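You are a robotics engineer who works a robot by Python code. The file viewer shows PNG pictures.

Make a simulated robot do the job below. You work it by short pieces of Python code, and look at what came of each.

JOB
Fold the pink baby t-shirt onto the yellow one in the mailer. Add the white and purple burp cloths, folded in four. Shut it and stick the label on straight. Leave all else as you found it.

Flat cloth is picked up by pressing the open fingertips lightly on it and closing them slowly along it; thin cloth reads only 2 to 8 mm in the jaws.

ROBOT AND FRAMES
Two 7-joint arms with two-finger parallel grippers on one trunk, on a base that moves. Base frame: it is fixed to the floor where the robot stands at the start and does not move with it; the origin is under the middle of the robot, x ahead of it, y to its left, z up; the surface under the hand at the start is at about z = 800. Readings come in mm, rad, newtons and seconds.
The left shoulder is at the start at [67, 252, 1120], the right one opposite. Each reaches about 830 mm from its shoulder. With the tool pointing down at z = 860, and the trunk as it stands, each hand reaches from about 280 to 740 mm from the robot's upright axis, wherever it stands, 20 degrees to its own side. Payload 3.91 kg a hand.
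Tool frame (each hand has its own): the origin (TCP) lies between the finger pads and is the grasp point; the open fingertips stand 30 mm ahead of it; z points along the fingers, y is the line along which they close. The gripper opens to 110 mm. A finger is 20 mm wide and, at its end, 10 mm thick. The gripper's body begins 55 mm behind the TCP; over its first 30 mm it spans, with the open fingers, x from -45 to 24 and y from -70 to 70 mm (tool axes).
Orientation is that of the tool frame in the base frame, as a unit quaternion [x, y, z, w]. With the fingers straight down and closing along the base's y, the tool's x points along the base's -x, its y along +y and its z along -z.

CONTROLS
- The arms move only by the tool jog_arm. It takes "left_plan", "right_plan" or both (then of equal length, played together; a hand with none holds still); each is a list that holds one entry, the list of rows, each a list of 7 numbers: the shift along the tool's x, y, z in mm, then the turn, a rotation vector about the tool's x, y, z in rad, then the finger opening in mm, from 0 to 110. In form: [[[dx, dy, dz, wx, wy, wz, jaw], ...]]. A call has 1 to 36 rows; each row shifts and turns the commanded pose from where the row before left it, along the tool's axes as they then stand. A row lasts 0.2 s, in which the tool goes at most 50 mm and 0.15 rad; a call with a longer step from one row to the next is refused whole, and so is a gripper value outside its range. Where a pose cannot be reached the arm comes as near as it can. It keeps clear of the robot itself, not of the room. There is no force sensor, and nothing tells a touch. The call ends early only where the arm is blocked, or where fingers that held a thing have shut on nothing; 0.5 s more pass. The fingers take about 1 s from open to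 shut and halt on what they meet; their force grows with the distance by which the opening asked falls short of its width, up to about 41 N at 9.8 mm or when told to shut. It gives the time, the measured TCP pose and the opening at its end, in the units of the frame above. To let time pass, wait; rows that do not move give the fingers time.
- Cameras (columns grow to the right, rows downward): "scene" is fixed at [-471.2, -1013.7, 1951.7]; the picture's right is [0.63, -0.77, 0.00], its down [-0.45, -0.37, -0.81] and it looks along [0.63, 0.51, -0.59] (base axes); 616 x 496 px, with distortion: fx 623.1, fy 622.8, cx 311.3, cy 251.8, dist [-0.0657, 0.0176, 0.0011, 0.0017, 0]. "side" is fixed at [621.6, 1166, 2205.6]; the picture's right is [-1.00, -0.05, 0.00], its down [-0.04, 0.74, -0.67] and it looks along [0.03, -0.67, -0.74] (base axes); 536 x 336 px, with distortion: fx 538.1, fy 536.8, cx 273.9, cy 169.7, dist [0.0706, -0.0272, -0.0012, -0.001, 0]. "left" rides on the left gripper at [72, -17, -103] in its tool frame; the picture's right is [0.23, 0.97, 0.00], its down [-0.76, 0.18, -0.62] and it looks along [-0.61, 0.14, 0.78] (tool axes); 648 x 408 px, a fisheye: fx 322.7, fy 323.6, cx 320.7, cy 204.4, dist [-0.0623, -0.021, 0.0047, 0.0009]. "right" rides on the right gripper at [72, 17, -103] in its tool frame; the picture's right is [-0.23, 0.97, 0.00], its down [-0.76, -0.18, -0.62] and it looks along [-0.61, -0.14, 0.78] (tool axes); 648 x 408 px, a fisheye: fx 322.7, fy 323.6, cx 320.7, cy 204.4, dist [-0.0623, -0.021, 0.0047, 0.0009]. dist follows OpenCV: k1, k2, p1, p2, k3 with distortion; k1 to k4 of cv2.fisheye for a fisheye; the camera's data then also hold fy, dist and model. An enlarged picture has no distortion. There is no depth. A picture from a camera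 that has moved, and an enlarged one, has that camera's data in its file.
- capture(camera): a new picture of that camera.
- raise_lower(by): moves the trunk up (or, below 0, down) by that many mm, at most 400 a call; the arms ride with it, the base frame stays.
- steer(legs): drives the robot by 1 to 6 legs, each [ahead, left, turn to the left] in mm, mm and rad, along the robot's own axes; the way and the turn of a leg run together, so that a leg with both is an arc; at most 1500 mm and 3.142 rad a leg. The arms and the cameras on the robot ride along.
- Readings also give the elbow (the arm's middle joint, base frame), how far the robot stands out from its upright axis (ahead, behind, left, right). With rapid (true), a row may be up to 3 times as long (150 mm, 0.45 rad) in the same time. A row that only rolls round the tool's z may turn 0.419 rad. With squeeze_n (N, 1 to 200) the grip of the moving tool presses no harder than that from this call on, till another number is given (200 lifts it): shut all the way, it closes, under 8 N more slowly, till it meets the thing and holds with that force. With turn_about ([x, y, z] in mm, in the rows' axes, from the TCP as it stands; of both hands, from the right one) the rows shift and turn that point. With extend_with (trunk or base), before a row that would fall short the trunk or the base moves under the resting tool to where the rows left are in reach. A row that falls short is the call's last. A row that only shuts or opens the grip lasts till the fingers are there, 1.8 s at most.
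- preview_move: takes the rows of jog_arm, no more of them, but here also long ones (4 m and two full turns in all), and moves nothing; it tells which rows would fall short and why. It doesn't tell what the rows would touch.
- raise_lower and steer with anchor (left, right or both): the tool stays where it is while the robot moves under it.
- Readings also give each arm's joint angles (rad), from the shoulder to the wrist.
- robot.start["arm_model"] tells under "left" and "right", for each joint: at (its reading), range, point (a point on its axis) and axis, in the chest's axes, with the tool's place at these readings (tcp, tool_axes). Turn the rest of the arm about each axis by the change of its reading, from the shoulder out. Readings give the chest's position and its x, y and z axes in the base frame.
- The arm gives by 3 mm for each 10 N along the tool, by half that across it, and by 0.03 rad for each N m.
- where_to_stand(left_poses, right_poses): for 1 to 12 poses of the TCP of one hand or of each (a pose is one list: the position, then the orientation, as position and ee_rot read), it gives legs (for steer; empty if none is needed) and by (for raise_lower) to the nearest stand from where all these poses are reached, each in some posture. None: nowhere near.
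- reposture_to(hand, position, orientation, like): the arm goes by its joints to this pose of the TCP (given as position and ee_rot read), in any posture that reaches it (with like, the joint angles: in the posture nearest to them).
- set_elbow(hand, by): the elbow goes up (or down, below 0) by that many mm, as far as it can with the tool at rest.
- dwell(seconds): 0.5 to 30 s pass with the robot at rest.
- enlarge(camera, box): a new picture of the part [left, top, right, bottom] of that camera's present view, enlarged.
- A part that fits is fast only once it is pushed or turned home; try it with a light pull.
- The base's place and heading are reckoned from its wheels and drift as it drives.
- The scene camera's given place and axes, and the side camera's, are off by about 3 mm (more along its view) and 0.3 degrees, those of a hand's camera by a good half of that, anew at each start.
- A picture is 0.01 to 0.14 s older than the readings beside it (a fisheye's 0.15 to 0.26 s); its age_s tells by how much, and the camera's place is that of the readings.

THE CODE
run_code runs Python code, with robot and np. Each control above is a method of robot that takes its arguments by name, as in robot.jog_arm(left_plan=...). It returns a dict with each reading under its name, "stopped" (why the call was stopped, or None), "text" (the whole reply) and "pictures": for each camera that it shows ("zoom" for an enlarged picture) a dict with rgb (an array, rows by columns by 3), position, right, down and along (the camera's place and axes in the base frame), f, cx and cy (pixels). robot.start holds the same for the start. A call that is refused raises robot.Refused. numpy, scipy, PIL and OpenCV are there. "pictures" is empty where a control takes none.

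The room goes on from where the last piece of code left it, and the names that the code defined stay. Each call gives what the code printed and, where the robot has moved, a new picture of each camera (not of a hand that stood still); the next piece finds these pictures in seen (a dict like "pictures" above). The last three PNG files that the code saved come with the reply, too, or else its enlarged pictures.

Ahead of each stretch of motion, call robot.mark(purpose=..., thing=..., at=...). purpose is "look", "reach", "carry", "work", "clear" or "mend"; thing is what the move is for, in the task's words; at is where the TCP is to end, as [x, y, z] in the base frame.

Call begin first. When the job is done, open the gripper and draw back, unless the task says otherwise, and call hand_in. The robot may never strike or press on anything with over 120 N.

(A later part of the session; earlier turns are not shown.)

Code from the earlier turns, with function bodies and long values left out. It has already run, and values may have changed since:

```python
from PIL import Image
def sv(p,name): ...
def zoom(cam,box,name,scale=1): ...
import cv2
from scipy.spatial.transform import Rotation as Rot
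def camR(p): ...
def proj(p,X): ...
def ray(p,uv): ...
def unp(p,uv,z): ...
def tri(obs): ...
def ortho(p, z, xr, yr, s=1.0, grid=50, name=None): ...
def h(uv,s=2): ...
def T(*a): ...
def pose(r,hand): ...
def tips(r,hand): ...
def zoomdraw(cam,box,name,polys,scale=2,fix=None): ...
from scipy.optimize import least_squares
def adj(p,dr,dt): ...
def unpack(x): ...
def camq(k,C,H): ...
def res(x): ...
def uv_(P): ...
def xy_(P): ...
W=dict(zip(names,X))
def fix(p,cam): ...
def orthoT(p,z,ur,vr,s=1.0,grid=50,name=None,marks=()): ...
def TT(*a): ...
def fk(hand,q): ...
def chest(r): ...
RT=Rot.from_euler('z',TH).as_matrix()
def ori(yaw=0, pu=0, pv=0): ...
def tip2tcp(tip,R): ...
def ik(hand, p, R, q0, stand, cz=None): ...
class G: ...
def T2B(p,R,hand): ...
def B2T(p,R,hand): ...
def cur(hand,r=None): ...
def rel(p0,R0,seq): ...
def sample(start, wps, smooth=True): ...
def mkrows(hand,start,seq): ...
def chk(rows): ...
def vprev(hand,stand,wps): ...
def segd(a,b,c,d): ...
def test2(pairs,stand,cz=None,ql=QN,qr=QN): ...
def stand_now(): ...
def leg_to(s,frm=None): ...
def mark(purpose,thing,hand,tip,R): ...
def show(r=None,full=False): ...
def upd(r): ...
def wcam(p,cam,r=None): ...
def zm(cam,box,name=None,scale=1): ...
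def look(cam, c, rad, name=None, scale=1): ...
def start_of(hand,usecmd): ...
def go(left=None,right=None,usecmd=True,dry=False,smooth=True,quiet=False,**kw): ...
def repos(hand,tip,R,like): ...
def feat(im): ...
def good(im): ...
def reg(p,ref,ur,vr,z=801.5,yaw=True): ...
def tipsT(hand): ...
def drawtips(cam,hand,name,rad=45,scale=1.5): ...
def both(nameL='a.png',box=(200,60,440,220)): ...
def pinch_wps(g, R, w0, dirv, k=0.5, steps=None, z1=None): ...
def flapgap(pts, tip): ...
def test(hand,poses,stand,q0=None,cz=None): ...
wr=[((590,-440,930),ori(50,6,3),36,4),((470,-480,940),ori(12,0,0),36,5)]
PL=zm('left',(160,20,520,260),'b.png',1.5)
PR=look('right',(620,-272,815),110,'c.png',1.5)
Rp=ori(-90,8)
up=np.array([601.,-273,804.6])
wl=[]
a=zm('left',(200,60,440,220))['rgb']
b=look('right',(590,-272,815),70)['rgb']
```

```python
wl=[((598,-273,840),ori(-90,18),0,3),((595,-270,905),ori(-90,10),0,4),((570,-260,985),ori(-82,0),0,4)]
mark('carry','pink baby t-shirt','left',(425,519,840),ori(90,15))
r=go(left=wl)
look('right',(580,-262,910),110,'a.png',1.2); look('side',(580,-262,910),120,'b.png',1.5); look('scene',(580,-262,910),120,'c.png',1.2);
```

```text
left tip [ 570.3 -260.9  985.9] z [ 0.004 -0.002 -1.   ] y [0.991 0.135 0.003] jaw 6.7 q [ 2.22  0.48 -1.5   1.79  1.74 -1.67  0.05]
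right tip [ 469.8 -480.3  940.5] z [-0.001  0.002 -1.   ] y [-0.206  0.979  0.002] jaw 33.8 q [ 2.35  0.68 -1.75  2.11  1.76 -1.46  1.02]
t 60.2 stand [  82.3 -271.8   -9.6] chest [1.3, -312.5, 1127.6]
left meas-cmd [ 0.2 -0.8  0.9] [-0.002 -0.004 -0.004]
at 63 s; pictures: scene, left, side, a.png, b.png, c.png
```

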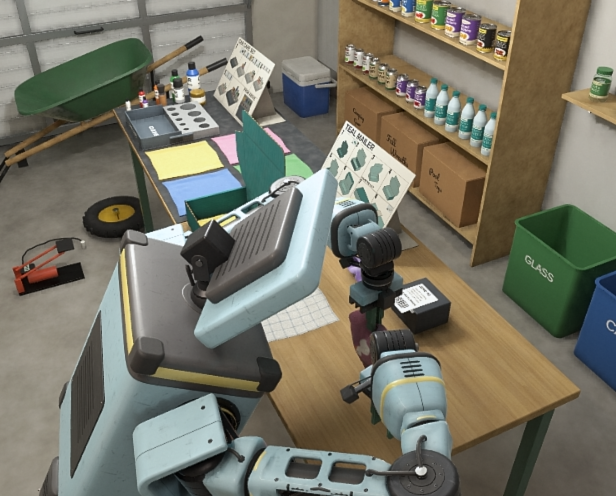

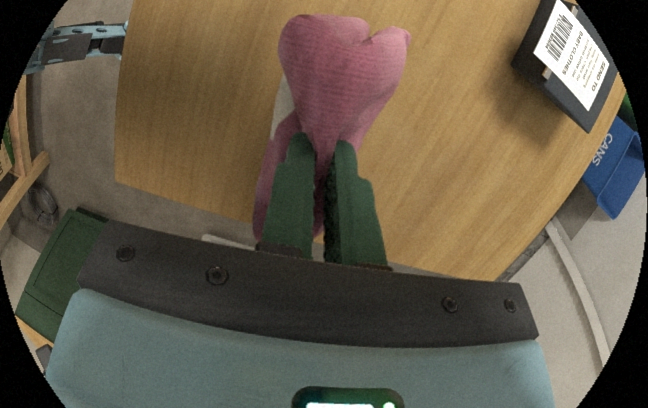

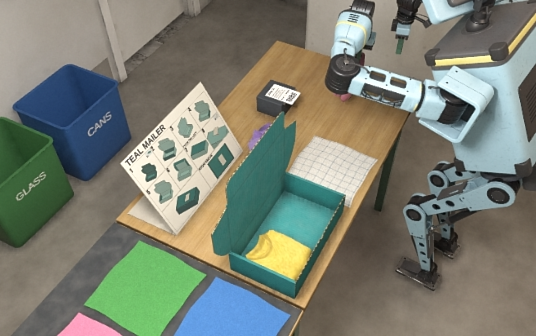

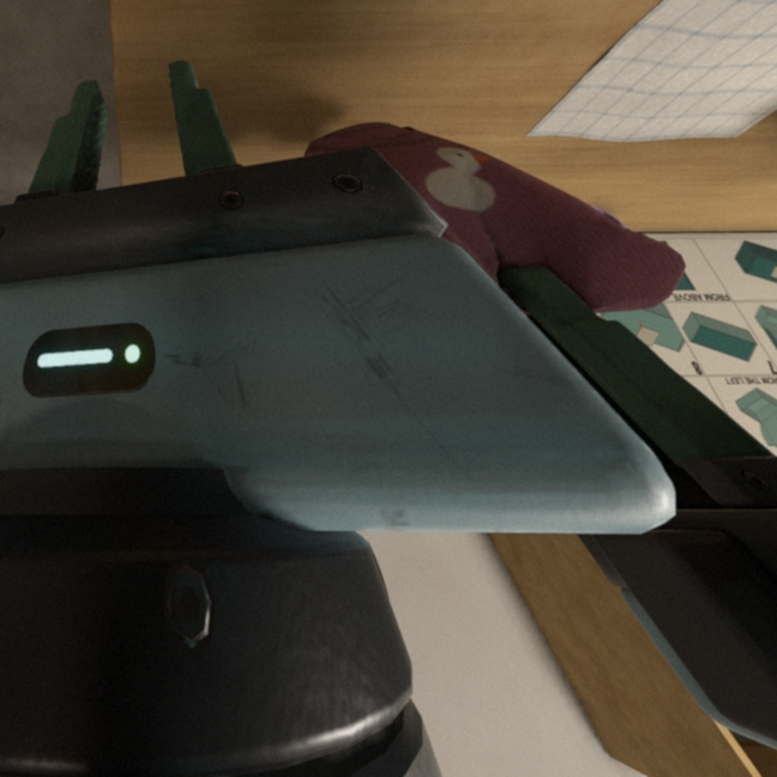

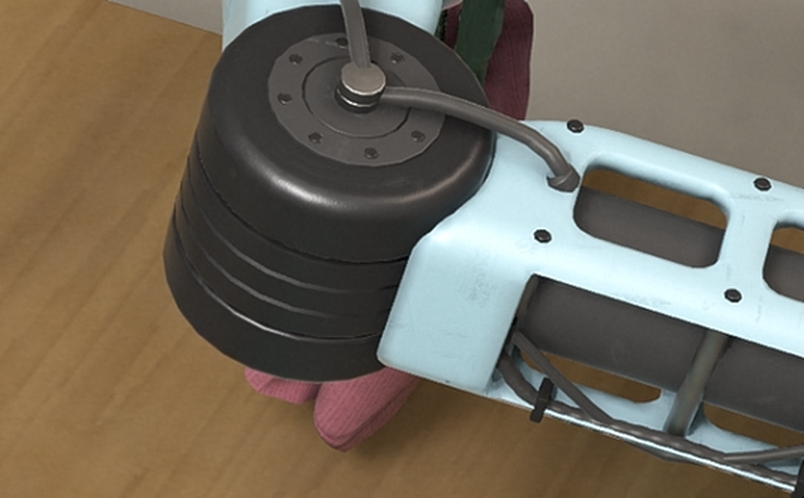

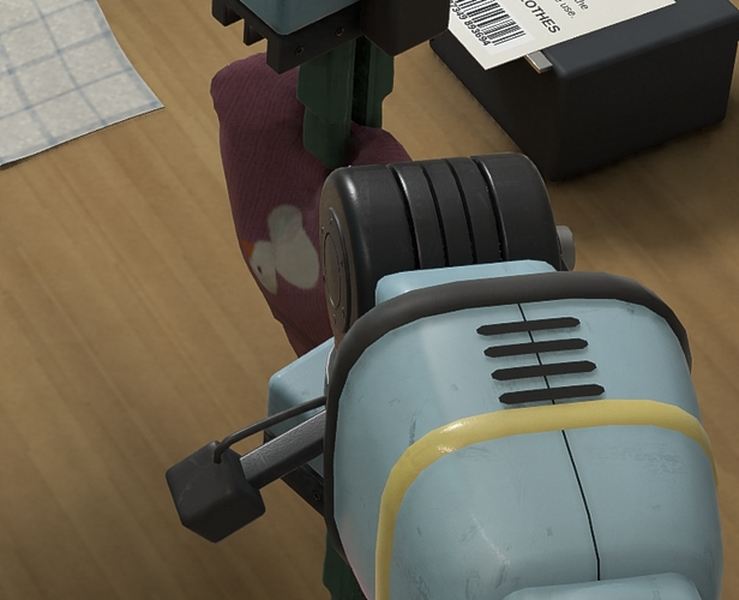

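```python
s3=(75,-70,2)
test('left',[((490,0,1070),ori(0)),((480,250,1080),ori(60,10)),((555,519,975),ori(90,35)),((425,519,835),ori(90,15))],s3);
wl=[((520,-190,1045),ori(-40),0,6),((490,-120,1075),ori(5),0,6)]
if 'every row' in go(left=wl,dry=True)['text']:
    go(left=wl)
    r=upd(robot.steer(legs=[leg_to(s3)])); show(); G.cmd={k:(*pose(r,k),v[2]) for k,v in G.cmd.items()}
```

```text
left [ 490    0 1070] [ 2.37  0.39 -1.4   1.84  1.93 -1.76  1.47] err 0 0.00 elbow [ 432.  295. 1222.] lid gap [164. 160. 221.]
left [ 480  250 1080] [ 2.43  1.15 -1.4   2.14  1.84 -1.82  2.04] err 0 0.00 elbow [ 272.  482. 1183.] lid gap [319. 188. 112.]
left [555 519 975] [ 2.25  1.66 -1.64  1.79  1.52 -1.08  1.68] err 0 0.00 elbow [ 122.  518. 1118.] lid gap [461. 162.  36.]
left [425 519 835] [ 2.09  1.83 -1.82  1.93  1.47 -1.11  1.65] err 0 0.00 elbow [  66.  511. 1111.] lid gap [461. 223. 175.]
left 12 rows, max step (np.float64(19.5), np.float64(0.131))
every row is in reach
left tip [ 490.3 -120.5 1076. ] z [ 0.001 -0.002 -1.   ] y [-0.085  0.996 -0.002] jaw 6.5 q [ 2.51  0.92 -1.49  2.15  2.05 -1.77  1.56]
right tip [ 469.9 -480.5  940.4] z [-0.001  0.002 -1.   ] y [-0.206  0.979  0.002] jaw 33.8 q [ 2.34  0.68 -1.76  2.11  1.75 -1.45  1.02]
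t 68.9 stand [  82.3 -271.8   -9.6] chest [1.0, -312.2, 1129.5]
left meas-cmd [ 0.2 -0.5  1. ] [-0.002 -0.001 -0.003]
left tip [ 445.2  163.4 1075.8] z [-0.001 -0.003 -1.   ] y [-0.28   0.96  -0.002] jaw 6.5 q [ 2.51  0.91 -1.49  2.15  2.05 -1.77  1.56]
right tip [ 497.7 -193.2  941.1] z [ 0.  0. -1.] y [-0.399  0.917  0.   ] jaw 33.8 q [ 2.34  0.68 -1.76  2.11  1.75 -1.45  1.02]
t 71.3 stand [ 78.7 -66.2   1.8] chest [86.3, -114.5, 1129.3]
at 71 s; pictures: scene, right, left, side
```

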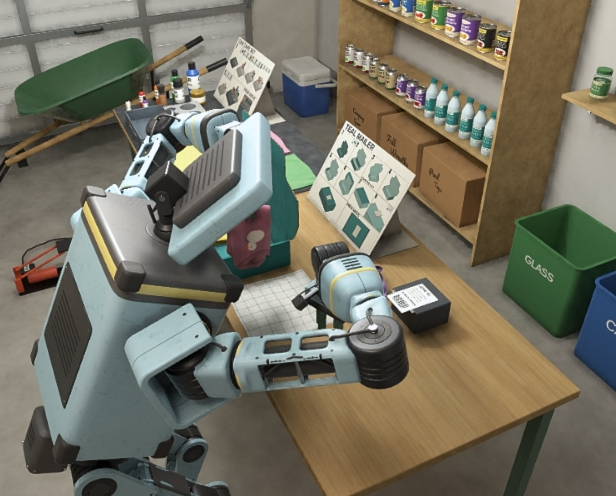

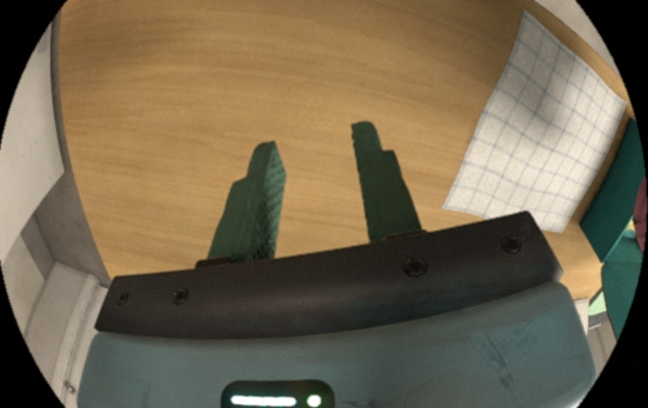

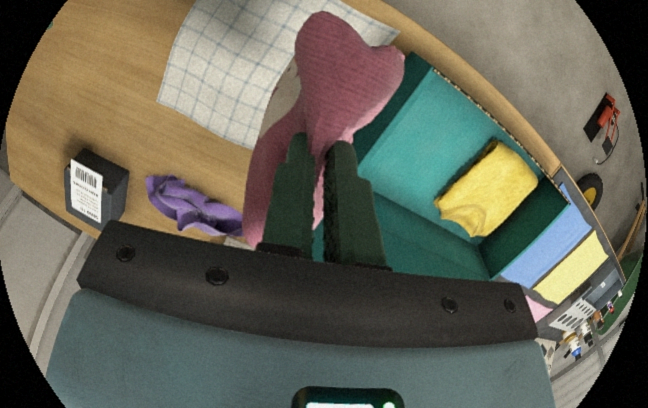

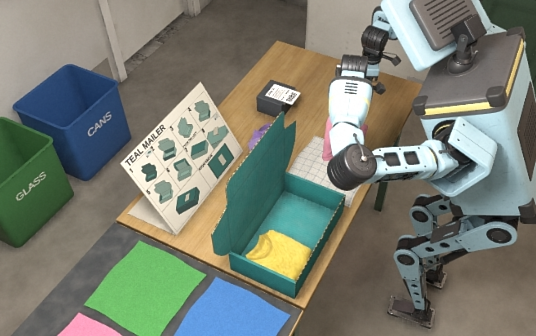

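```python
def overlay(p,name,pts=None,scale=1.5,lines=()):
    im=cv2.resize(p['rgb'],None,fx=scale,fy=scale,interpolation=cv2.INTER_LANCZOS4)
    for n in (pts or []):
        uv=(proj(p,W[n])+.5)*scale-.5
        if np.all(np.abs(uv)<3000):
            cv2.drawMarker(im,(int(round(uv[0])),int(round(uv[1]))),(255,0,0),cv2.MARKER_CROSS,9,1); cv2.putText(im,n,(int(uv[0])+6,int(uv[1])-6),0,.4,(255,0,0),1,cv2.LINE_AA)
    for L in lines:
        cv2.polylines(im,[np.round(((proj(p,xy_(np.array(L,float)))+.5)*scale-.5)*16).astype(np.int32)],False,(255,255,0),1,cv2.LINE_AA,4)
    Image.fromarray(im).save(name)
LM=['w_fr','w_fl','w_nl','b_fr','b_br','b_br0','b_fl','lab_fl','lab_fr','lab_nl','lab_nr']
PL=zm('left',(330,20,600,290)); overlay(PL,'a.png',LM)
PL2=zm('left',(50,40,260,250)); overlay(PL2,'b.png',LM)
PS=look('scene',(445,163,1000),110,'c.png',1.5)
```

```text
at 74 s; pictures: a.png, b.png, c.png
```

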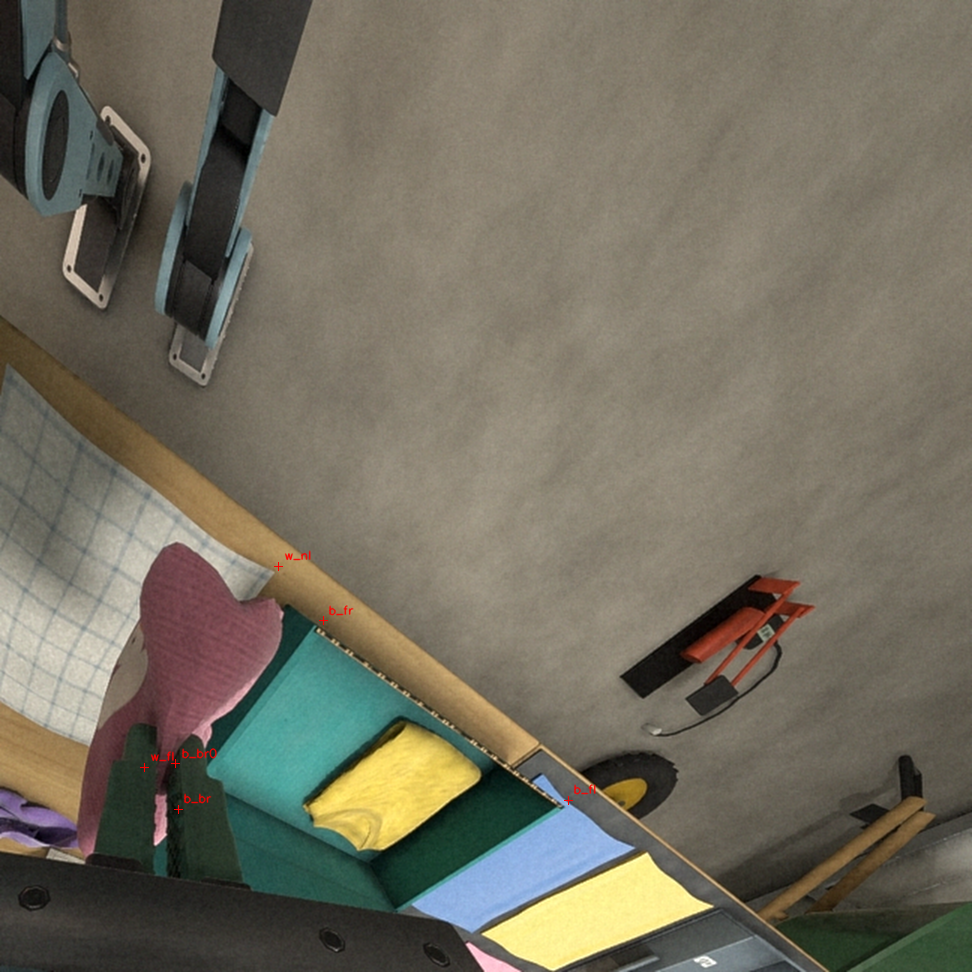

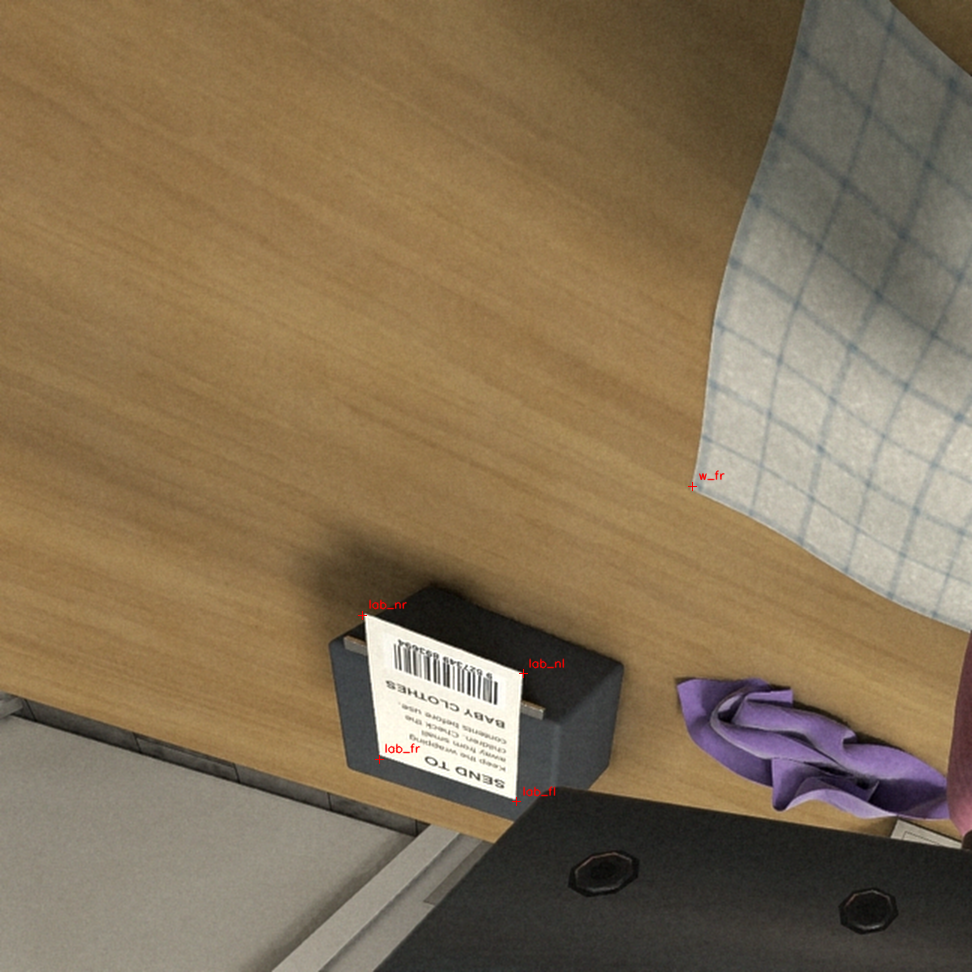

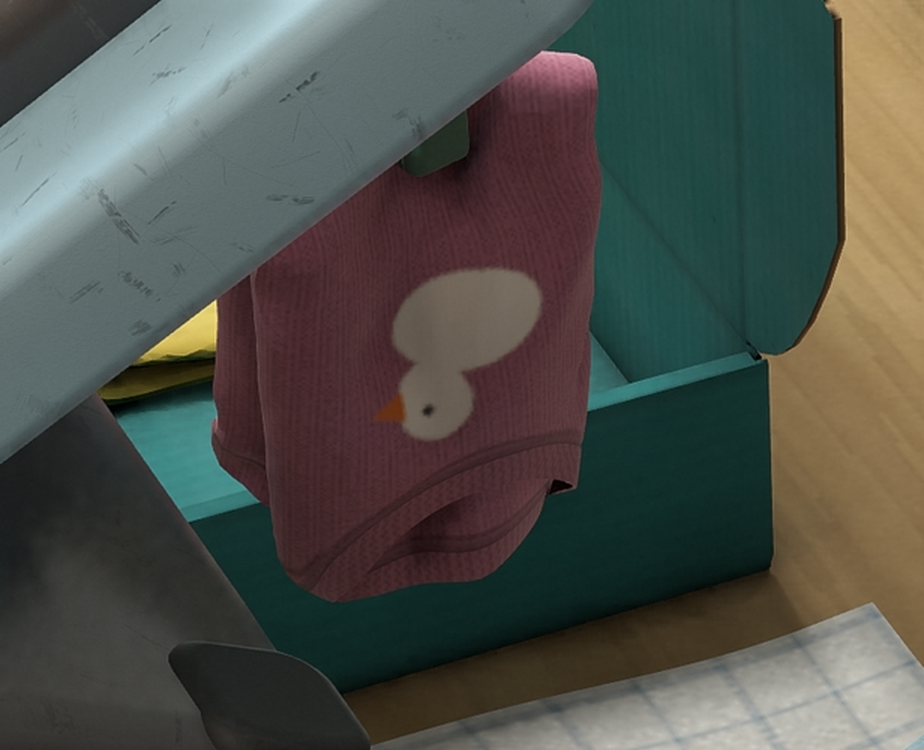

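```python
def fitdrift(obs,apply=True,hand='left'):
    # obs: (picture, name, pixel, scale); finds the world correction of the hand cameras
    def f(x):
        out=[]
        for p,n,uv,s in obs:
            Rz=Rot.from_euler('z',x[3]/500).as_matrix(); piv=xy_(G.piv)
            q=adj(p,np.array([0,0,x[3]/500]),Rz@(p['position']-piv)+piv+RT@x[:3]-p['position'])
            d=np.linalg.norm(W[n]-q['position']); out+=list((proj(q,W[n])-h(uv,s))*d/q['f'])
        return np.r_[out,x[2]*0.3]
    s=least_squares(f,np.zeros(4)); x=s.x; print('corr',x.round(2),'res',s.fun.round(1))
    if apply:
        G.D=G.D-np.array([x[0],x[1],x[3]/500]); print('D',G.D)
fitdrift([(PL,'w_nl',(273,572),1.5),(PL,'b_fr',(317,626),1.5),(PL,'b_fl',(564,808),1.5),(PL2,'w_fr',(693,489),1.5),(PL2,'lab_nr',(365,614),1.5),(PL2,'lab_nl',(523,673),1.5),(PL2,'lab_fl',(516,798),1.5),(PL2,'lab_fr',(379,755),1.5)])
show()
wl=[((462,320,1080),ori(50,5),0,5),((480,470,1065),ori(82,15),0,5),((510,519,1015),ori(90,28),0,4)]
go(left=wl,dry=True);
```

```text
corr [ 0.33 -1.06  1.07  4.2 ] res [ 5.3 -0.2  3.4  0.8 -4.8 -5.3  0.4 -0.4 -1.4  0.4  0.3  0.4 -0.7  2.4 -1.   2.3  0.3]
D [-0.332  -2.9395 -0.0084]
left tip [ 441.9  161.4 1075.8] z [-0.001 -0.003 -1.   ] y [-0.288  0.958 -0.002] jaw 6.5 q [ 2.51  0.91 -1.49  2.15  2.05 -1.77  1.56]
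right tip [ 497.4 -194.8  941.1] z [ 0.  0. -1.] y [-0.407  0.914  0.   ] jaw 33.8 q [ 2.34  0.68 -1.76  2.11  1.75 -1.45  1.02]
t 71.3 stand [ 77.3 -71.3   2.3] chest [86.3, -114.5, 1129.3]
left 14 rows, max step (np.float64(34.4), np.float64(0.117))
every row is in reach
at 74 s; pictures: scene, side
```

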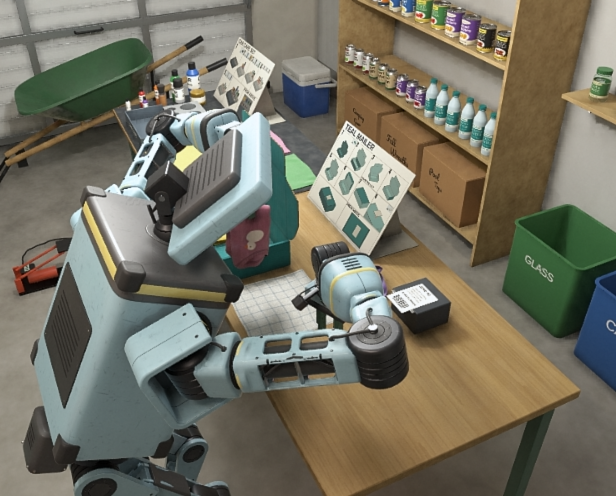

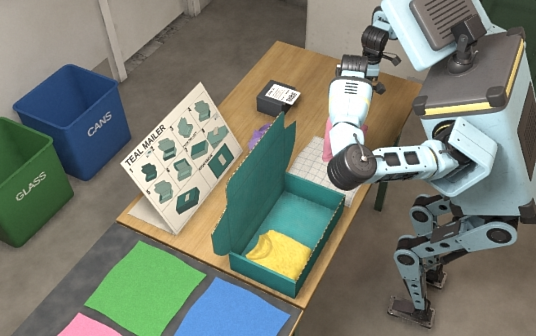

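```python
go(left=wl)
PL=zm('left',(60,0,600,280)); overlay(PL,'a.png',LM)
PS=look('side',(500,519,900),130,'b.png',2); PC=look('scene',(500,519,900),130,'c.png',1.5)
```

```text
left tip [ 510.6  517.6 1015.5] z [ 0.467  0.001 -0.884] y [-0.884  0.001 -0.467] jaw 6.5 q [ 2.39  1.68 -1.59  1.82  1.56 -1.4   1.67]
right tip [ 498.  -196.4  940.7] z [-0.001  0.002 -1.   ] y [-0.407  0.914  0.002] jaw 33.8 q [ 2.34  0.68 -1.76  2.11  1.75 -1.45  1.02]
t 77.1 stand [ 77.5 -71.8   2.3] chest [86.5, -116.3, 1129.0]
left meas-cmd [ 0.6 -1.4  0.5] [0.002 0.003 0.   ]
at 79 s; pictures: scene, left, side, a.png, b.png, c.png
```

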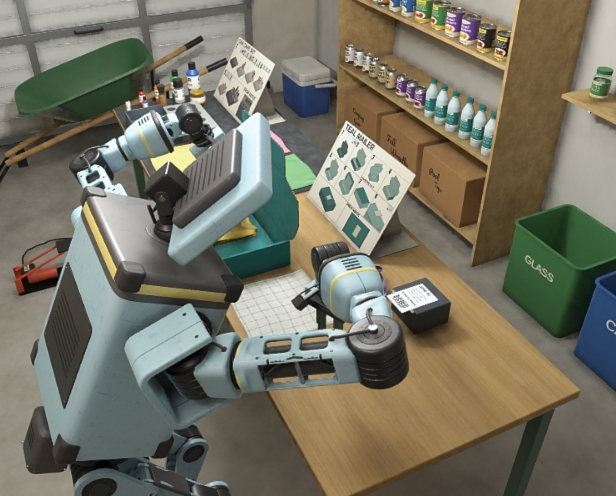

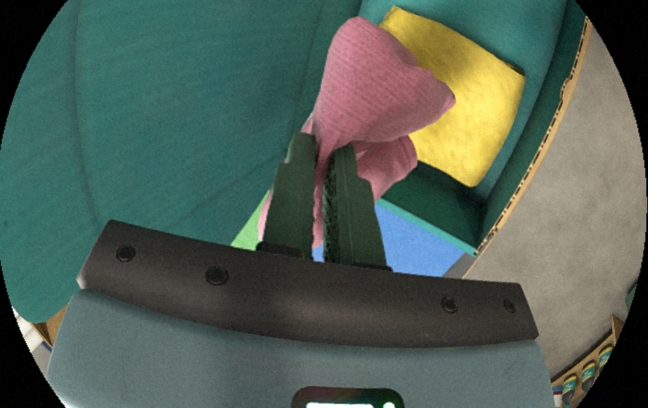

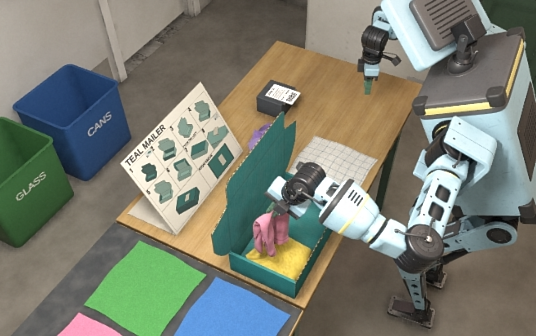

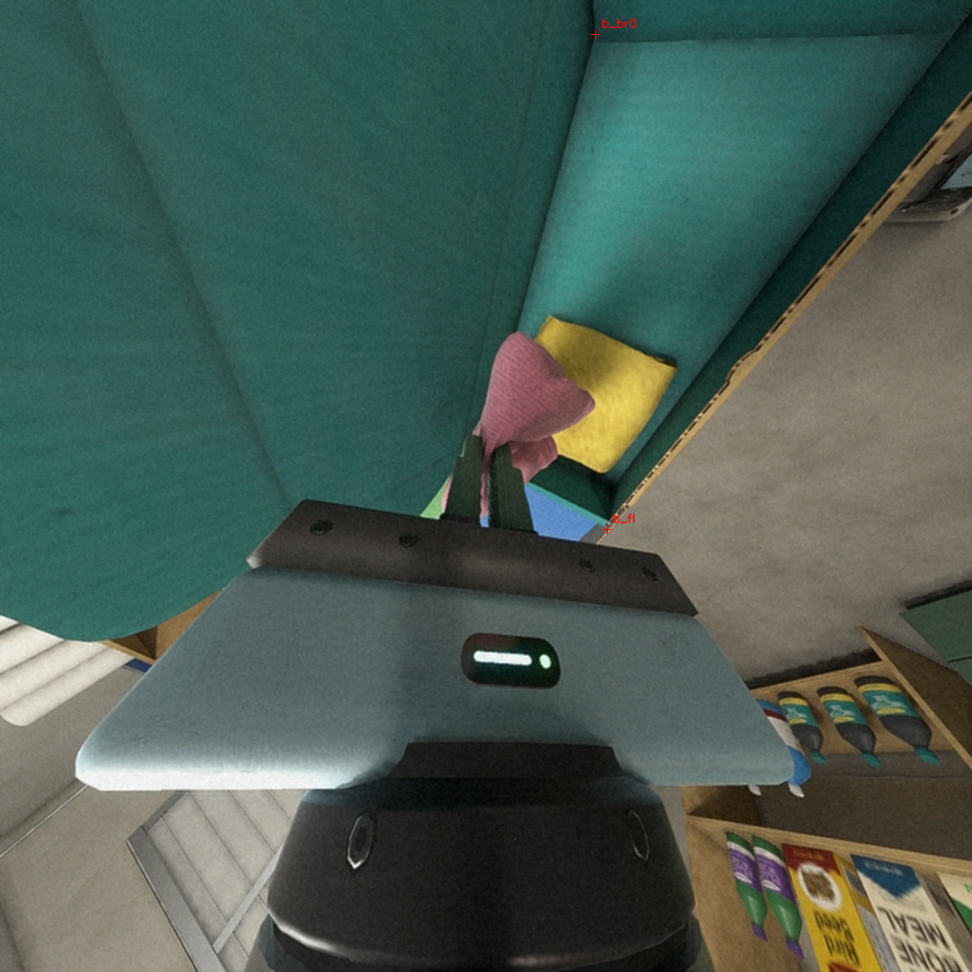

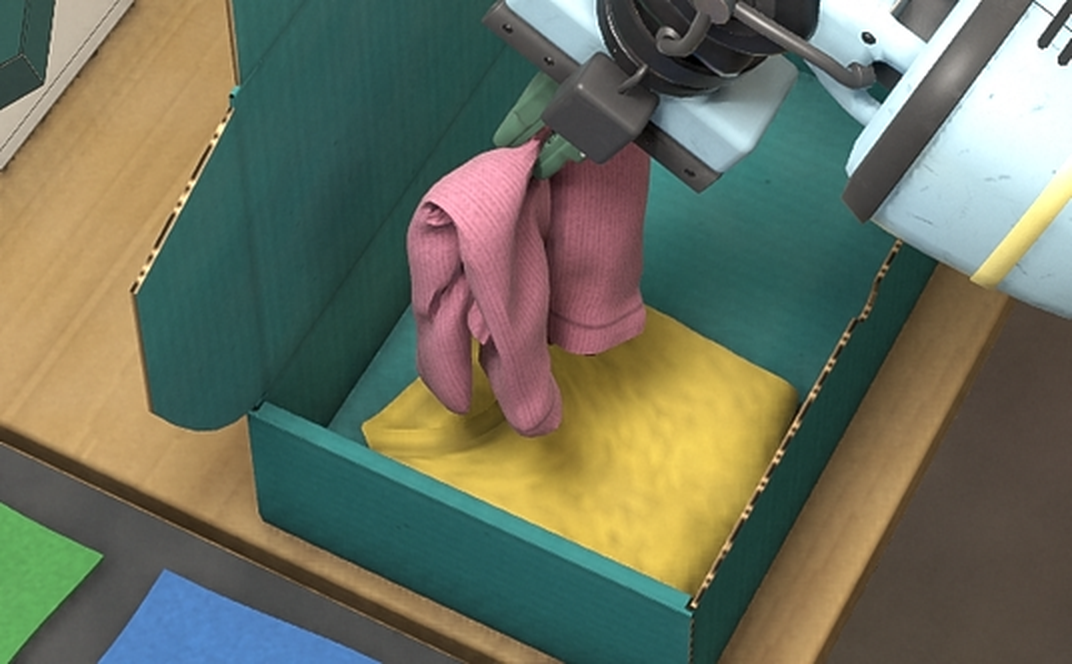

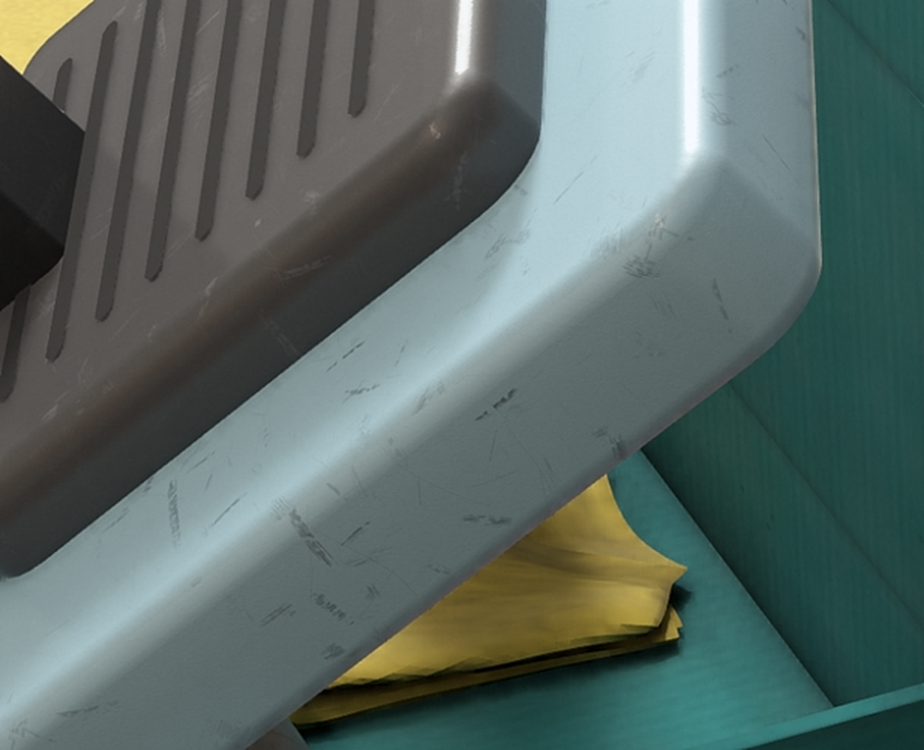

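```python
wl=[((550,520,985),ori(90,38),0,3),((560,520,956),ori(90,40),0,2),((535,520,941),ori(90,40),0,2),((490,520,912),ori(90,36),0,4)]
if 'every row' in go(left=wl,dry=True)['text']:
    go(left=wl)
    PL=zm('left',(160,0,520,260),'a.png',1.5)
    PS=look('side',(500,519,870),120,'b.png',2)
```

```text
left 11 rows, max step (np.float64(18.0), np.float64(0.058))
every row is in reach
left tip [490.8 518.5 912.2] z [ 0.584  0.002 -0.811] y [-0.811  0.001 -0.584] jaw 6.2 q [ 2.28  1.87 -1.82  1.96  1.45 -0.93  1.64]
right tip [ 498.1 -196.4  940.6] z [-0.001  0.002 -1.   ] y [-0.407  0.914  0.002] jaw 33.8 q [ 2.34  0.68 -1.76  2.11  1.75 -1.45  1.02]
t 81.7 stand [ 77.5 -71.8   2.3] chest [86.5, -116.4, 1129.3]
left meas-cmd [ 0.8 -1.6  0.2] [0.003 0.004 0.001]
at 82 s; pictures: scene, left, side, a.png, b.png
```

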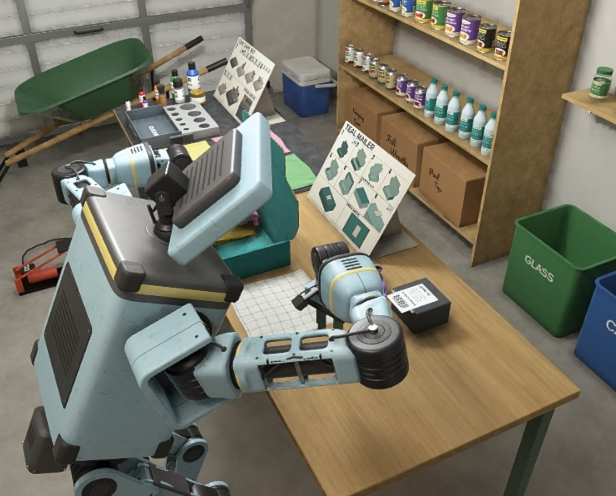

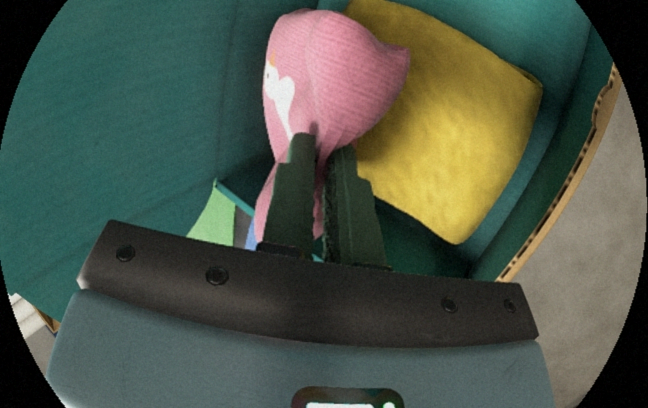

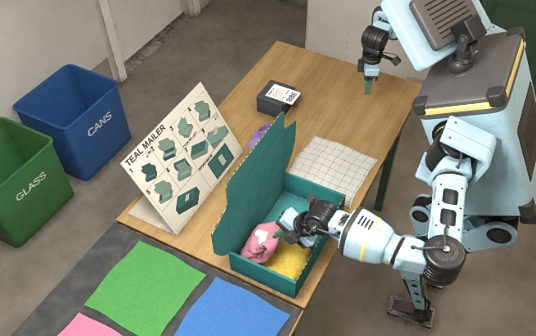

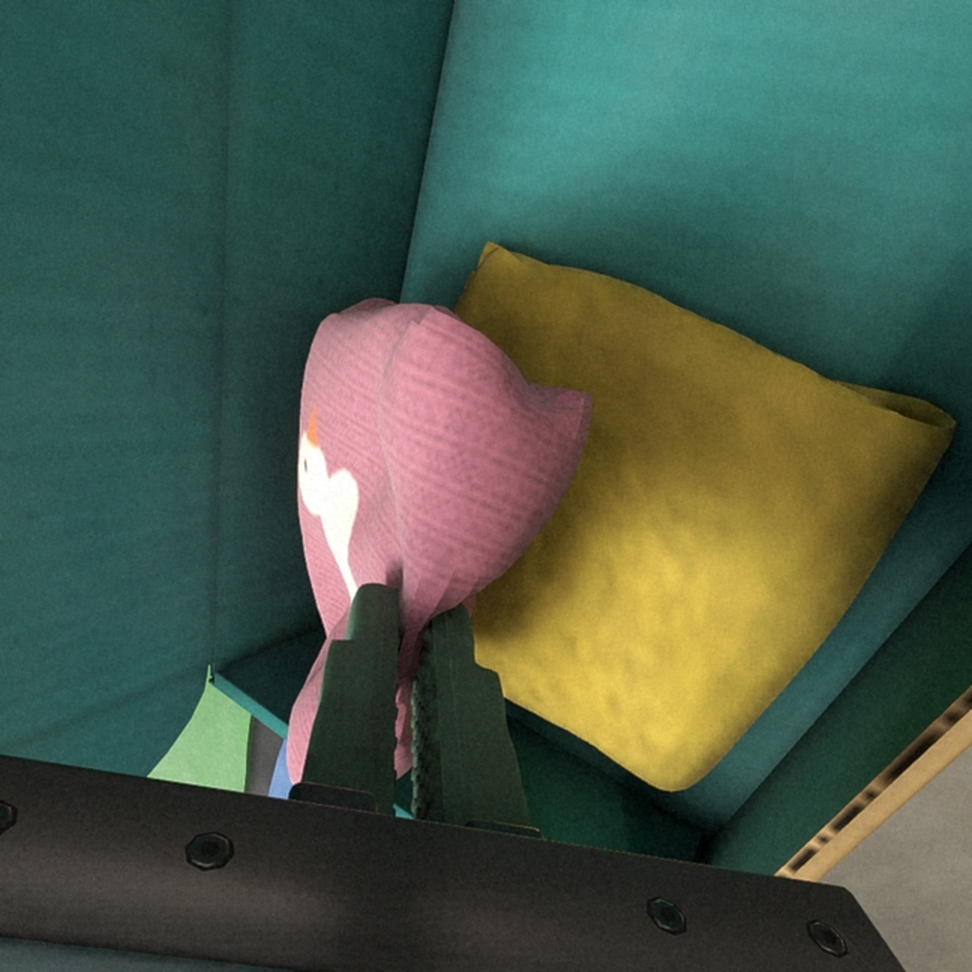

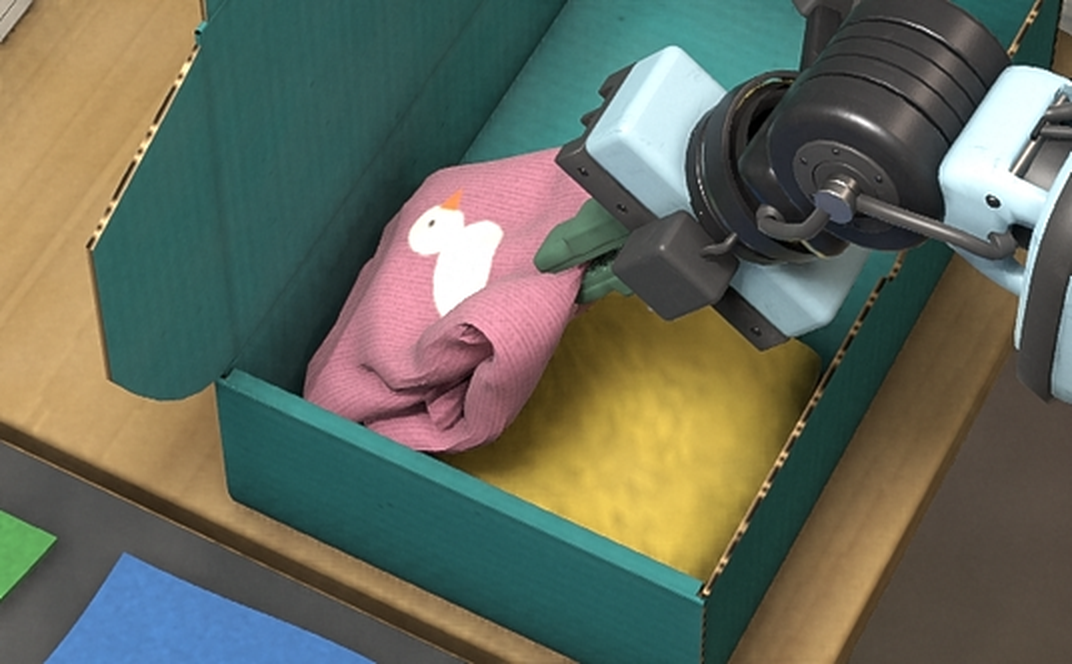

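```python
wl=[((455,520,897),ori(90,33),0,3),((432,520,874),ori(90,26),0,3)]
go(left=wl)
PL=zm('left',(160,0,520,260),'a.png',1.5)
PS=look('side',(490,519,850),115,'b.png',2); look('scene',(490,519,850),130,'c.png',1.5);
```

```text
left tip [432.8 518.1 874.2] z [ 0.439 -0.003 -0.899] y [-0.899 -0.    -0.439] jaw 6.2 q [ 2.24  1.94 -1.84  2.01  1.45 -1.05  1.61]
right tip [ 498.1 -196.4  940.6] z [-0.001  0.002 -1.   ] y [-0.407  0.914  0.002] jaw 33.8 q [ 2.34  0.68 -1.76  2.11  1.75 -1.45  1.02]
t 83.7 stand [ 77.5 -71.8   2.3] chest [86.4, -116.2, 1129.8]
left meas-cmd [ 0.8 -1.9  0.2] [-0.003 -0.    -0.001]
at 84 s; pictures: scene, left, side, a.png, b.png, c.png
```

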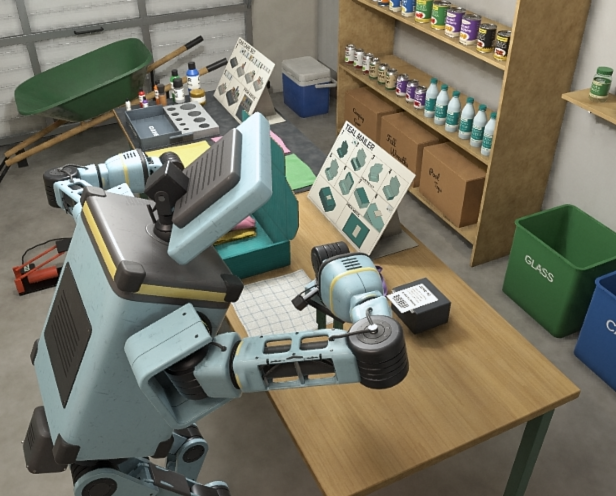

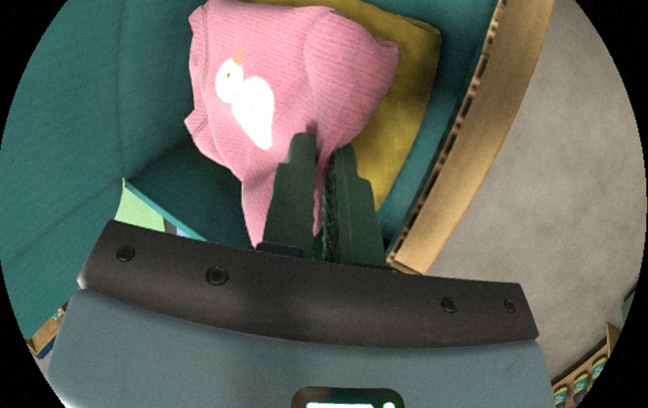

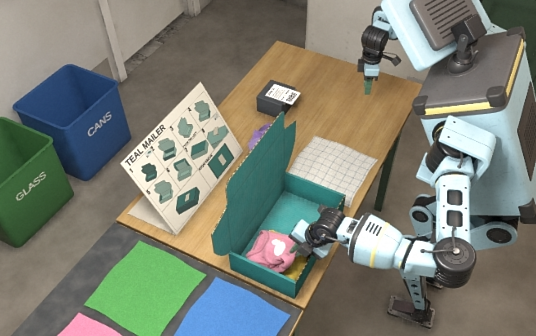

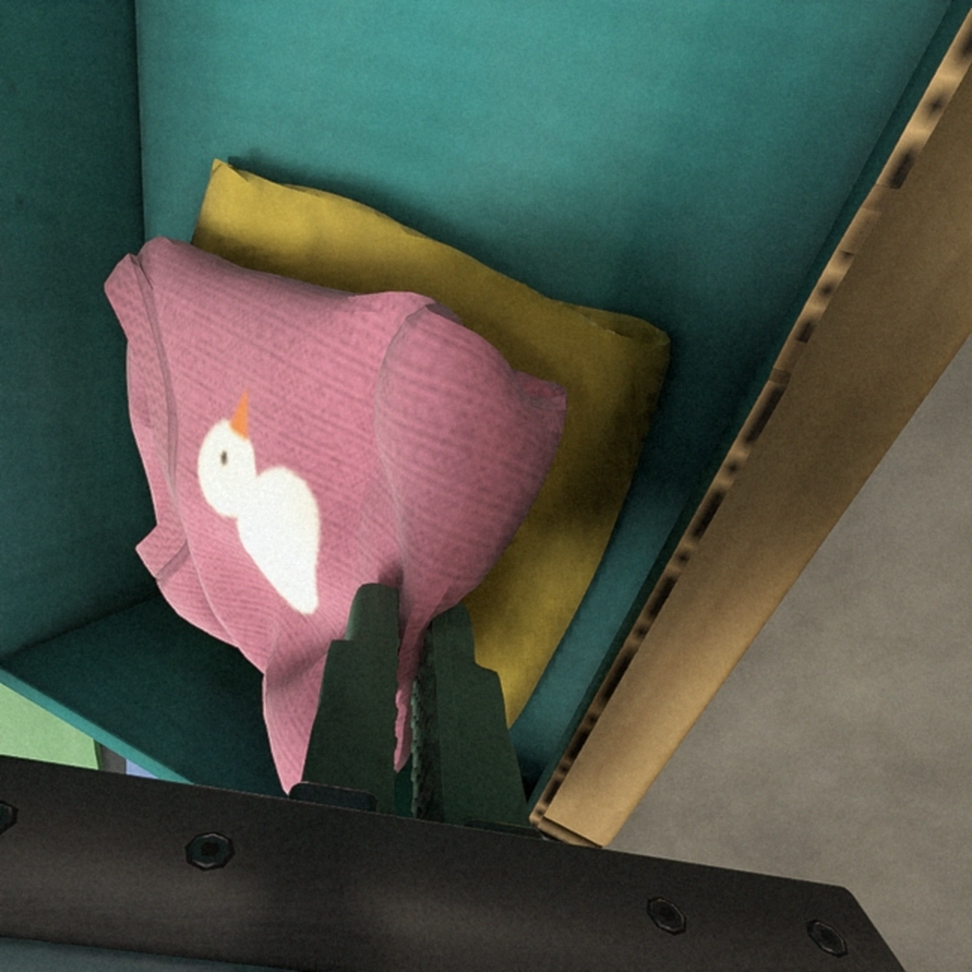

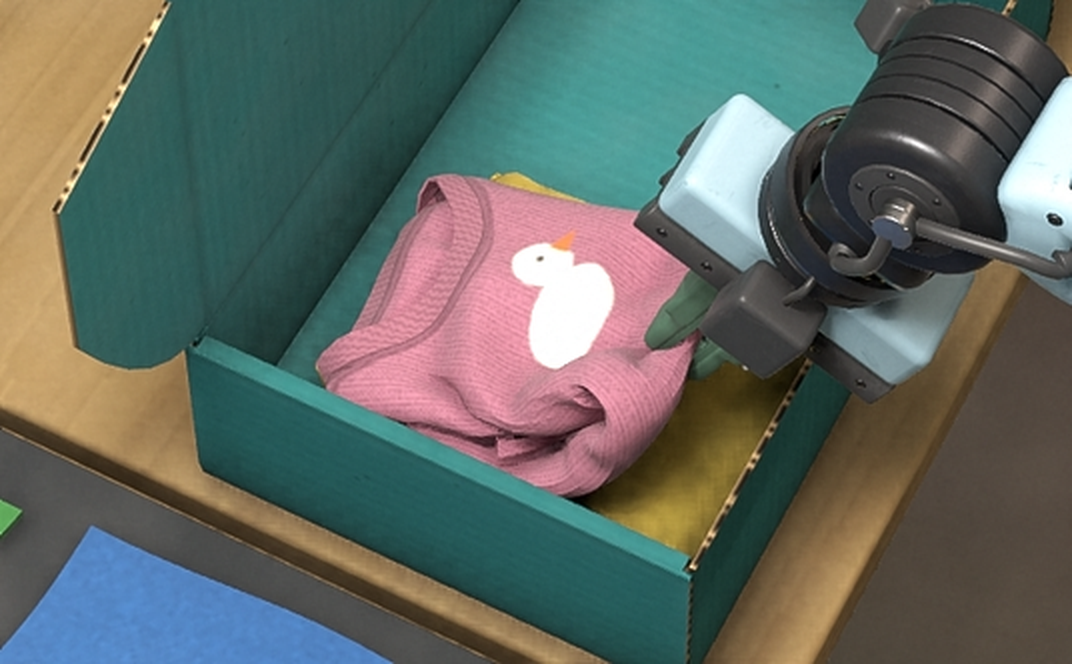

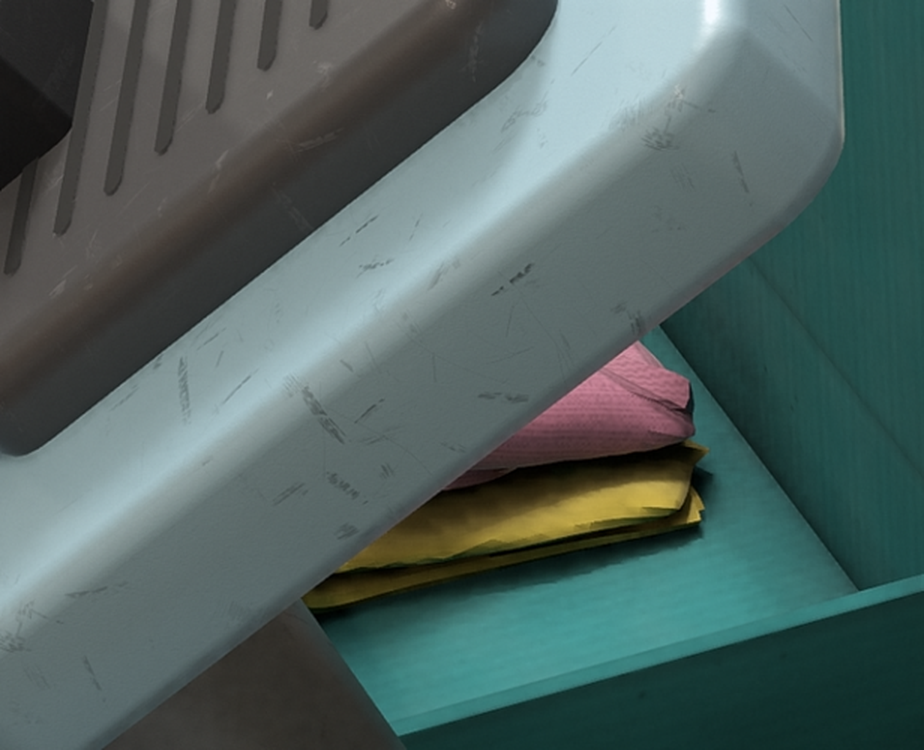

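```python
wl=[((422,520,860),ori(90,22),0,2),((422,520,843),ori(90,17),0,3)]
go(left=wl)
PL=zm('left',(160,0,520,260),'a.png',1.5)
PS=look('side',(490,519,850),115,'b.png',2); look('scene',(490,480,840),130,'c.png',1.5);
```

```text
left tip [423.2 518.9 843.3] z [ 0.294 -0.001 -0.956] y [-0.956 -0.001 -0.294] jaw 6.2 q [ 2.18  1.86 -1.86  1.95  1.45 -1.12  1.64]
right tip [ 498.1 -196.4  940.6] z [-0.001  0.002 -1.   ] y [-0.407  0.914  0.002] jaw 33.8 q [ 2.34  0.68 -1.76  2.11  1.75 -1.45  1.02]
t 85.2 stand [ 77.5 -71.8   2.3] chest [86.4, -116.3, 1129.8]
left meas-cmd [ 1.2 -1.1  0.3] [-0.001 -0.002  0.   ]
at 85 s; pictures: scene, left, side, a.png, b.png, c.png
```

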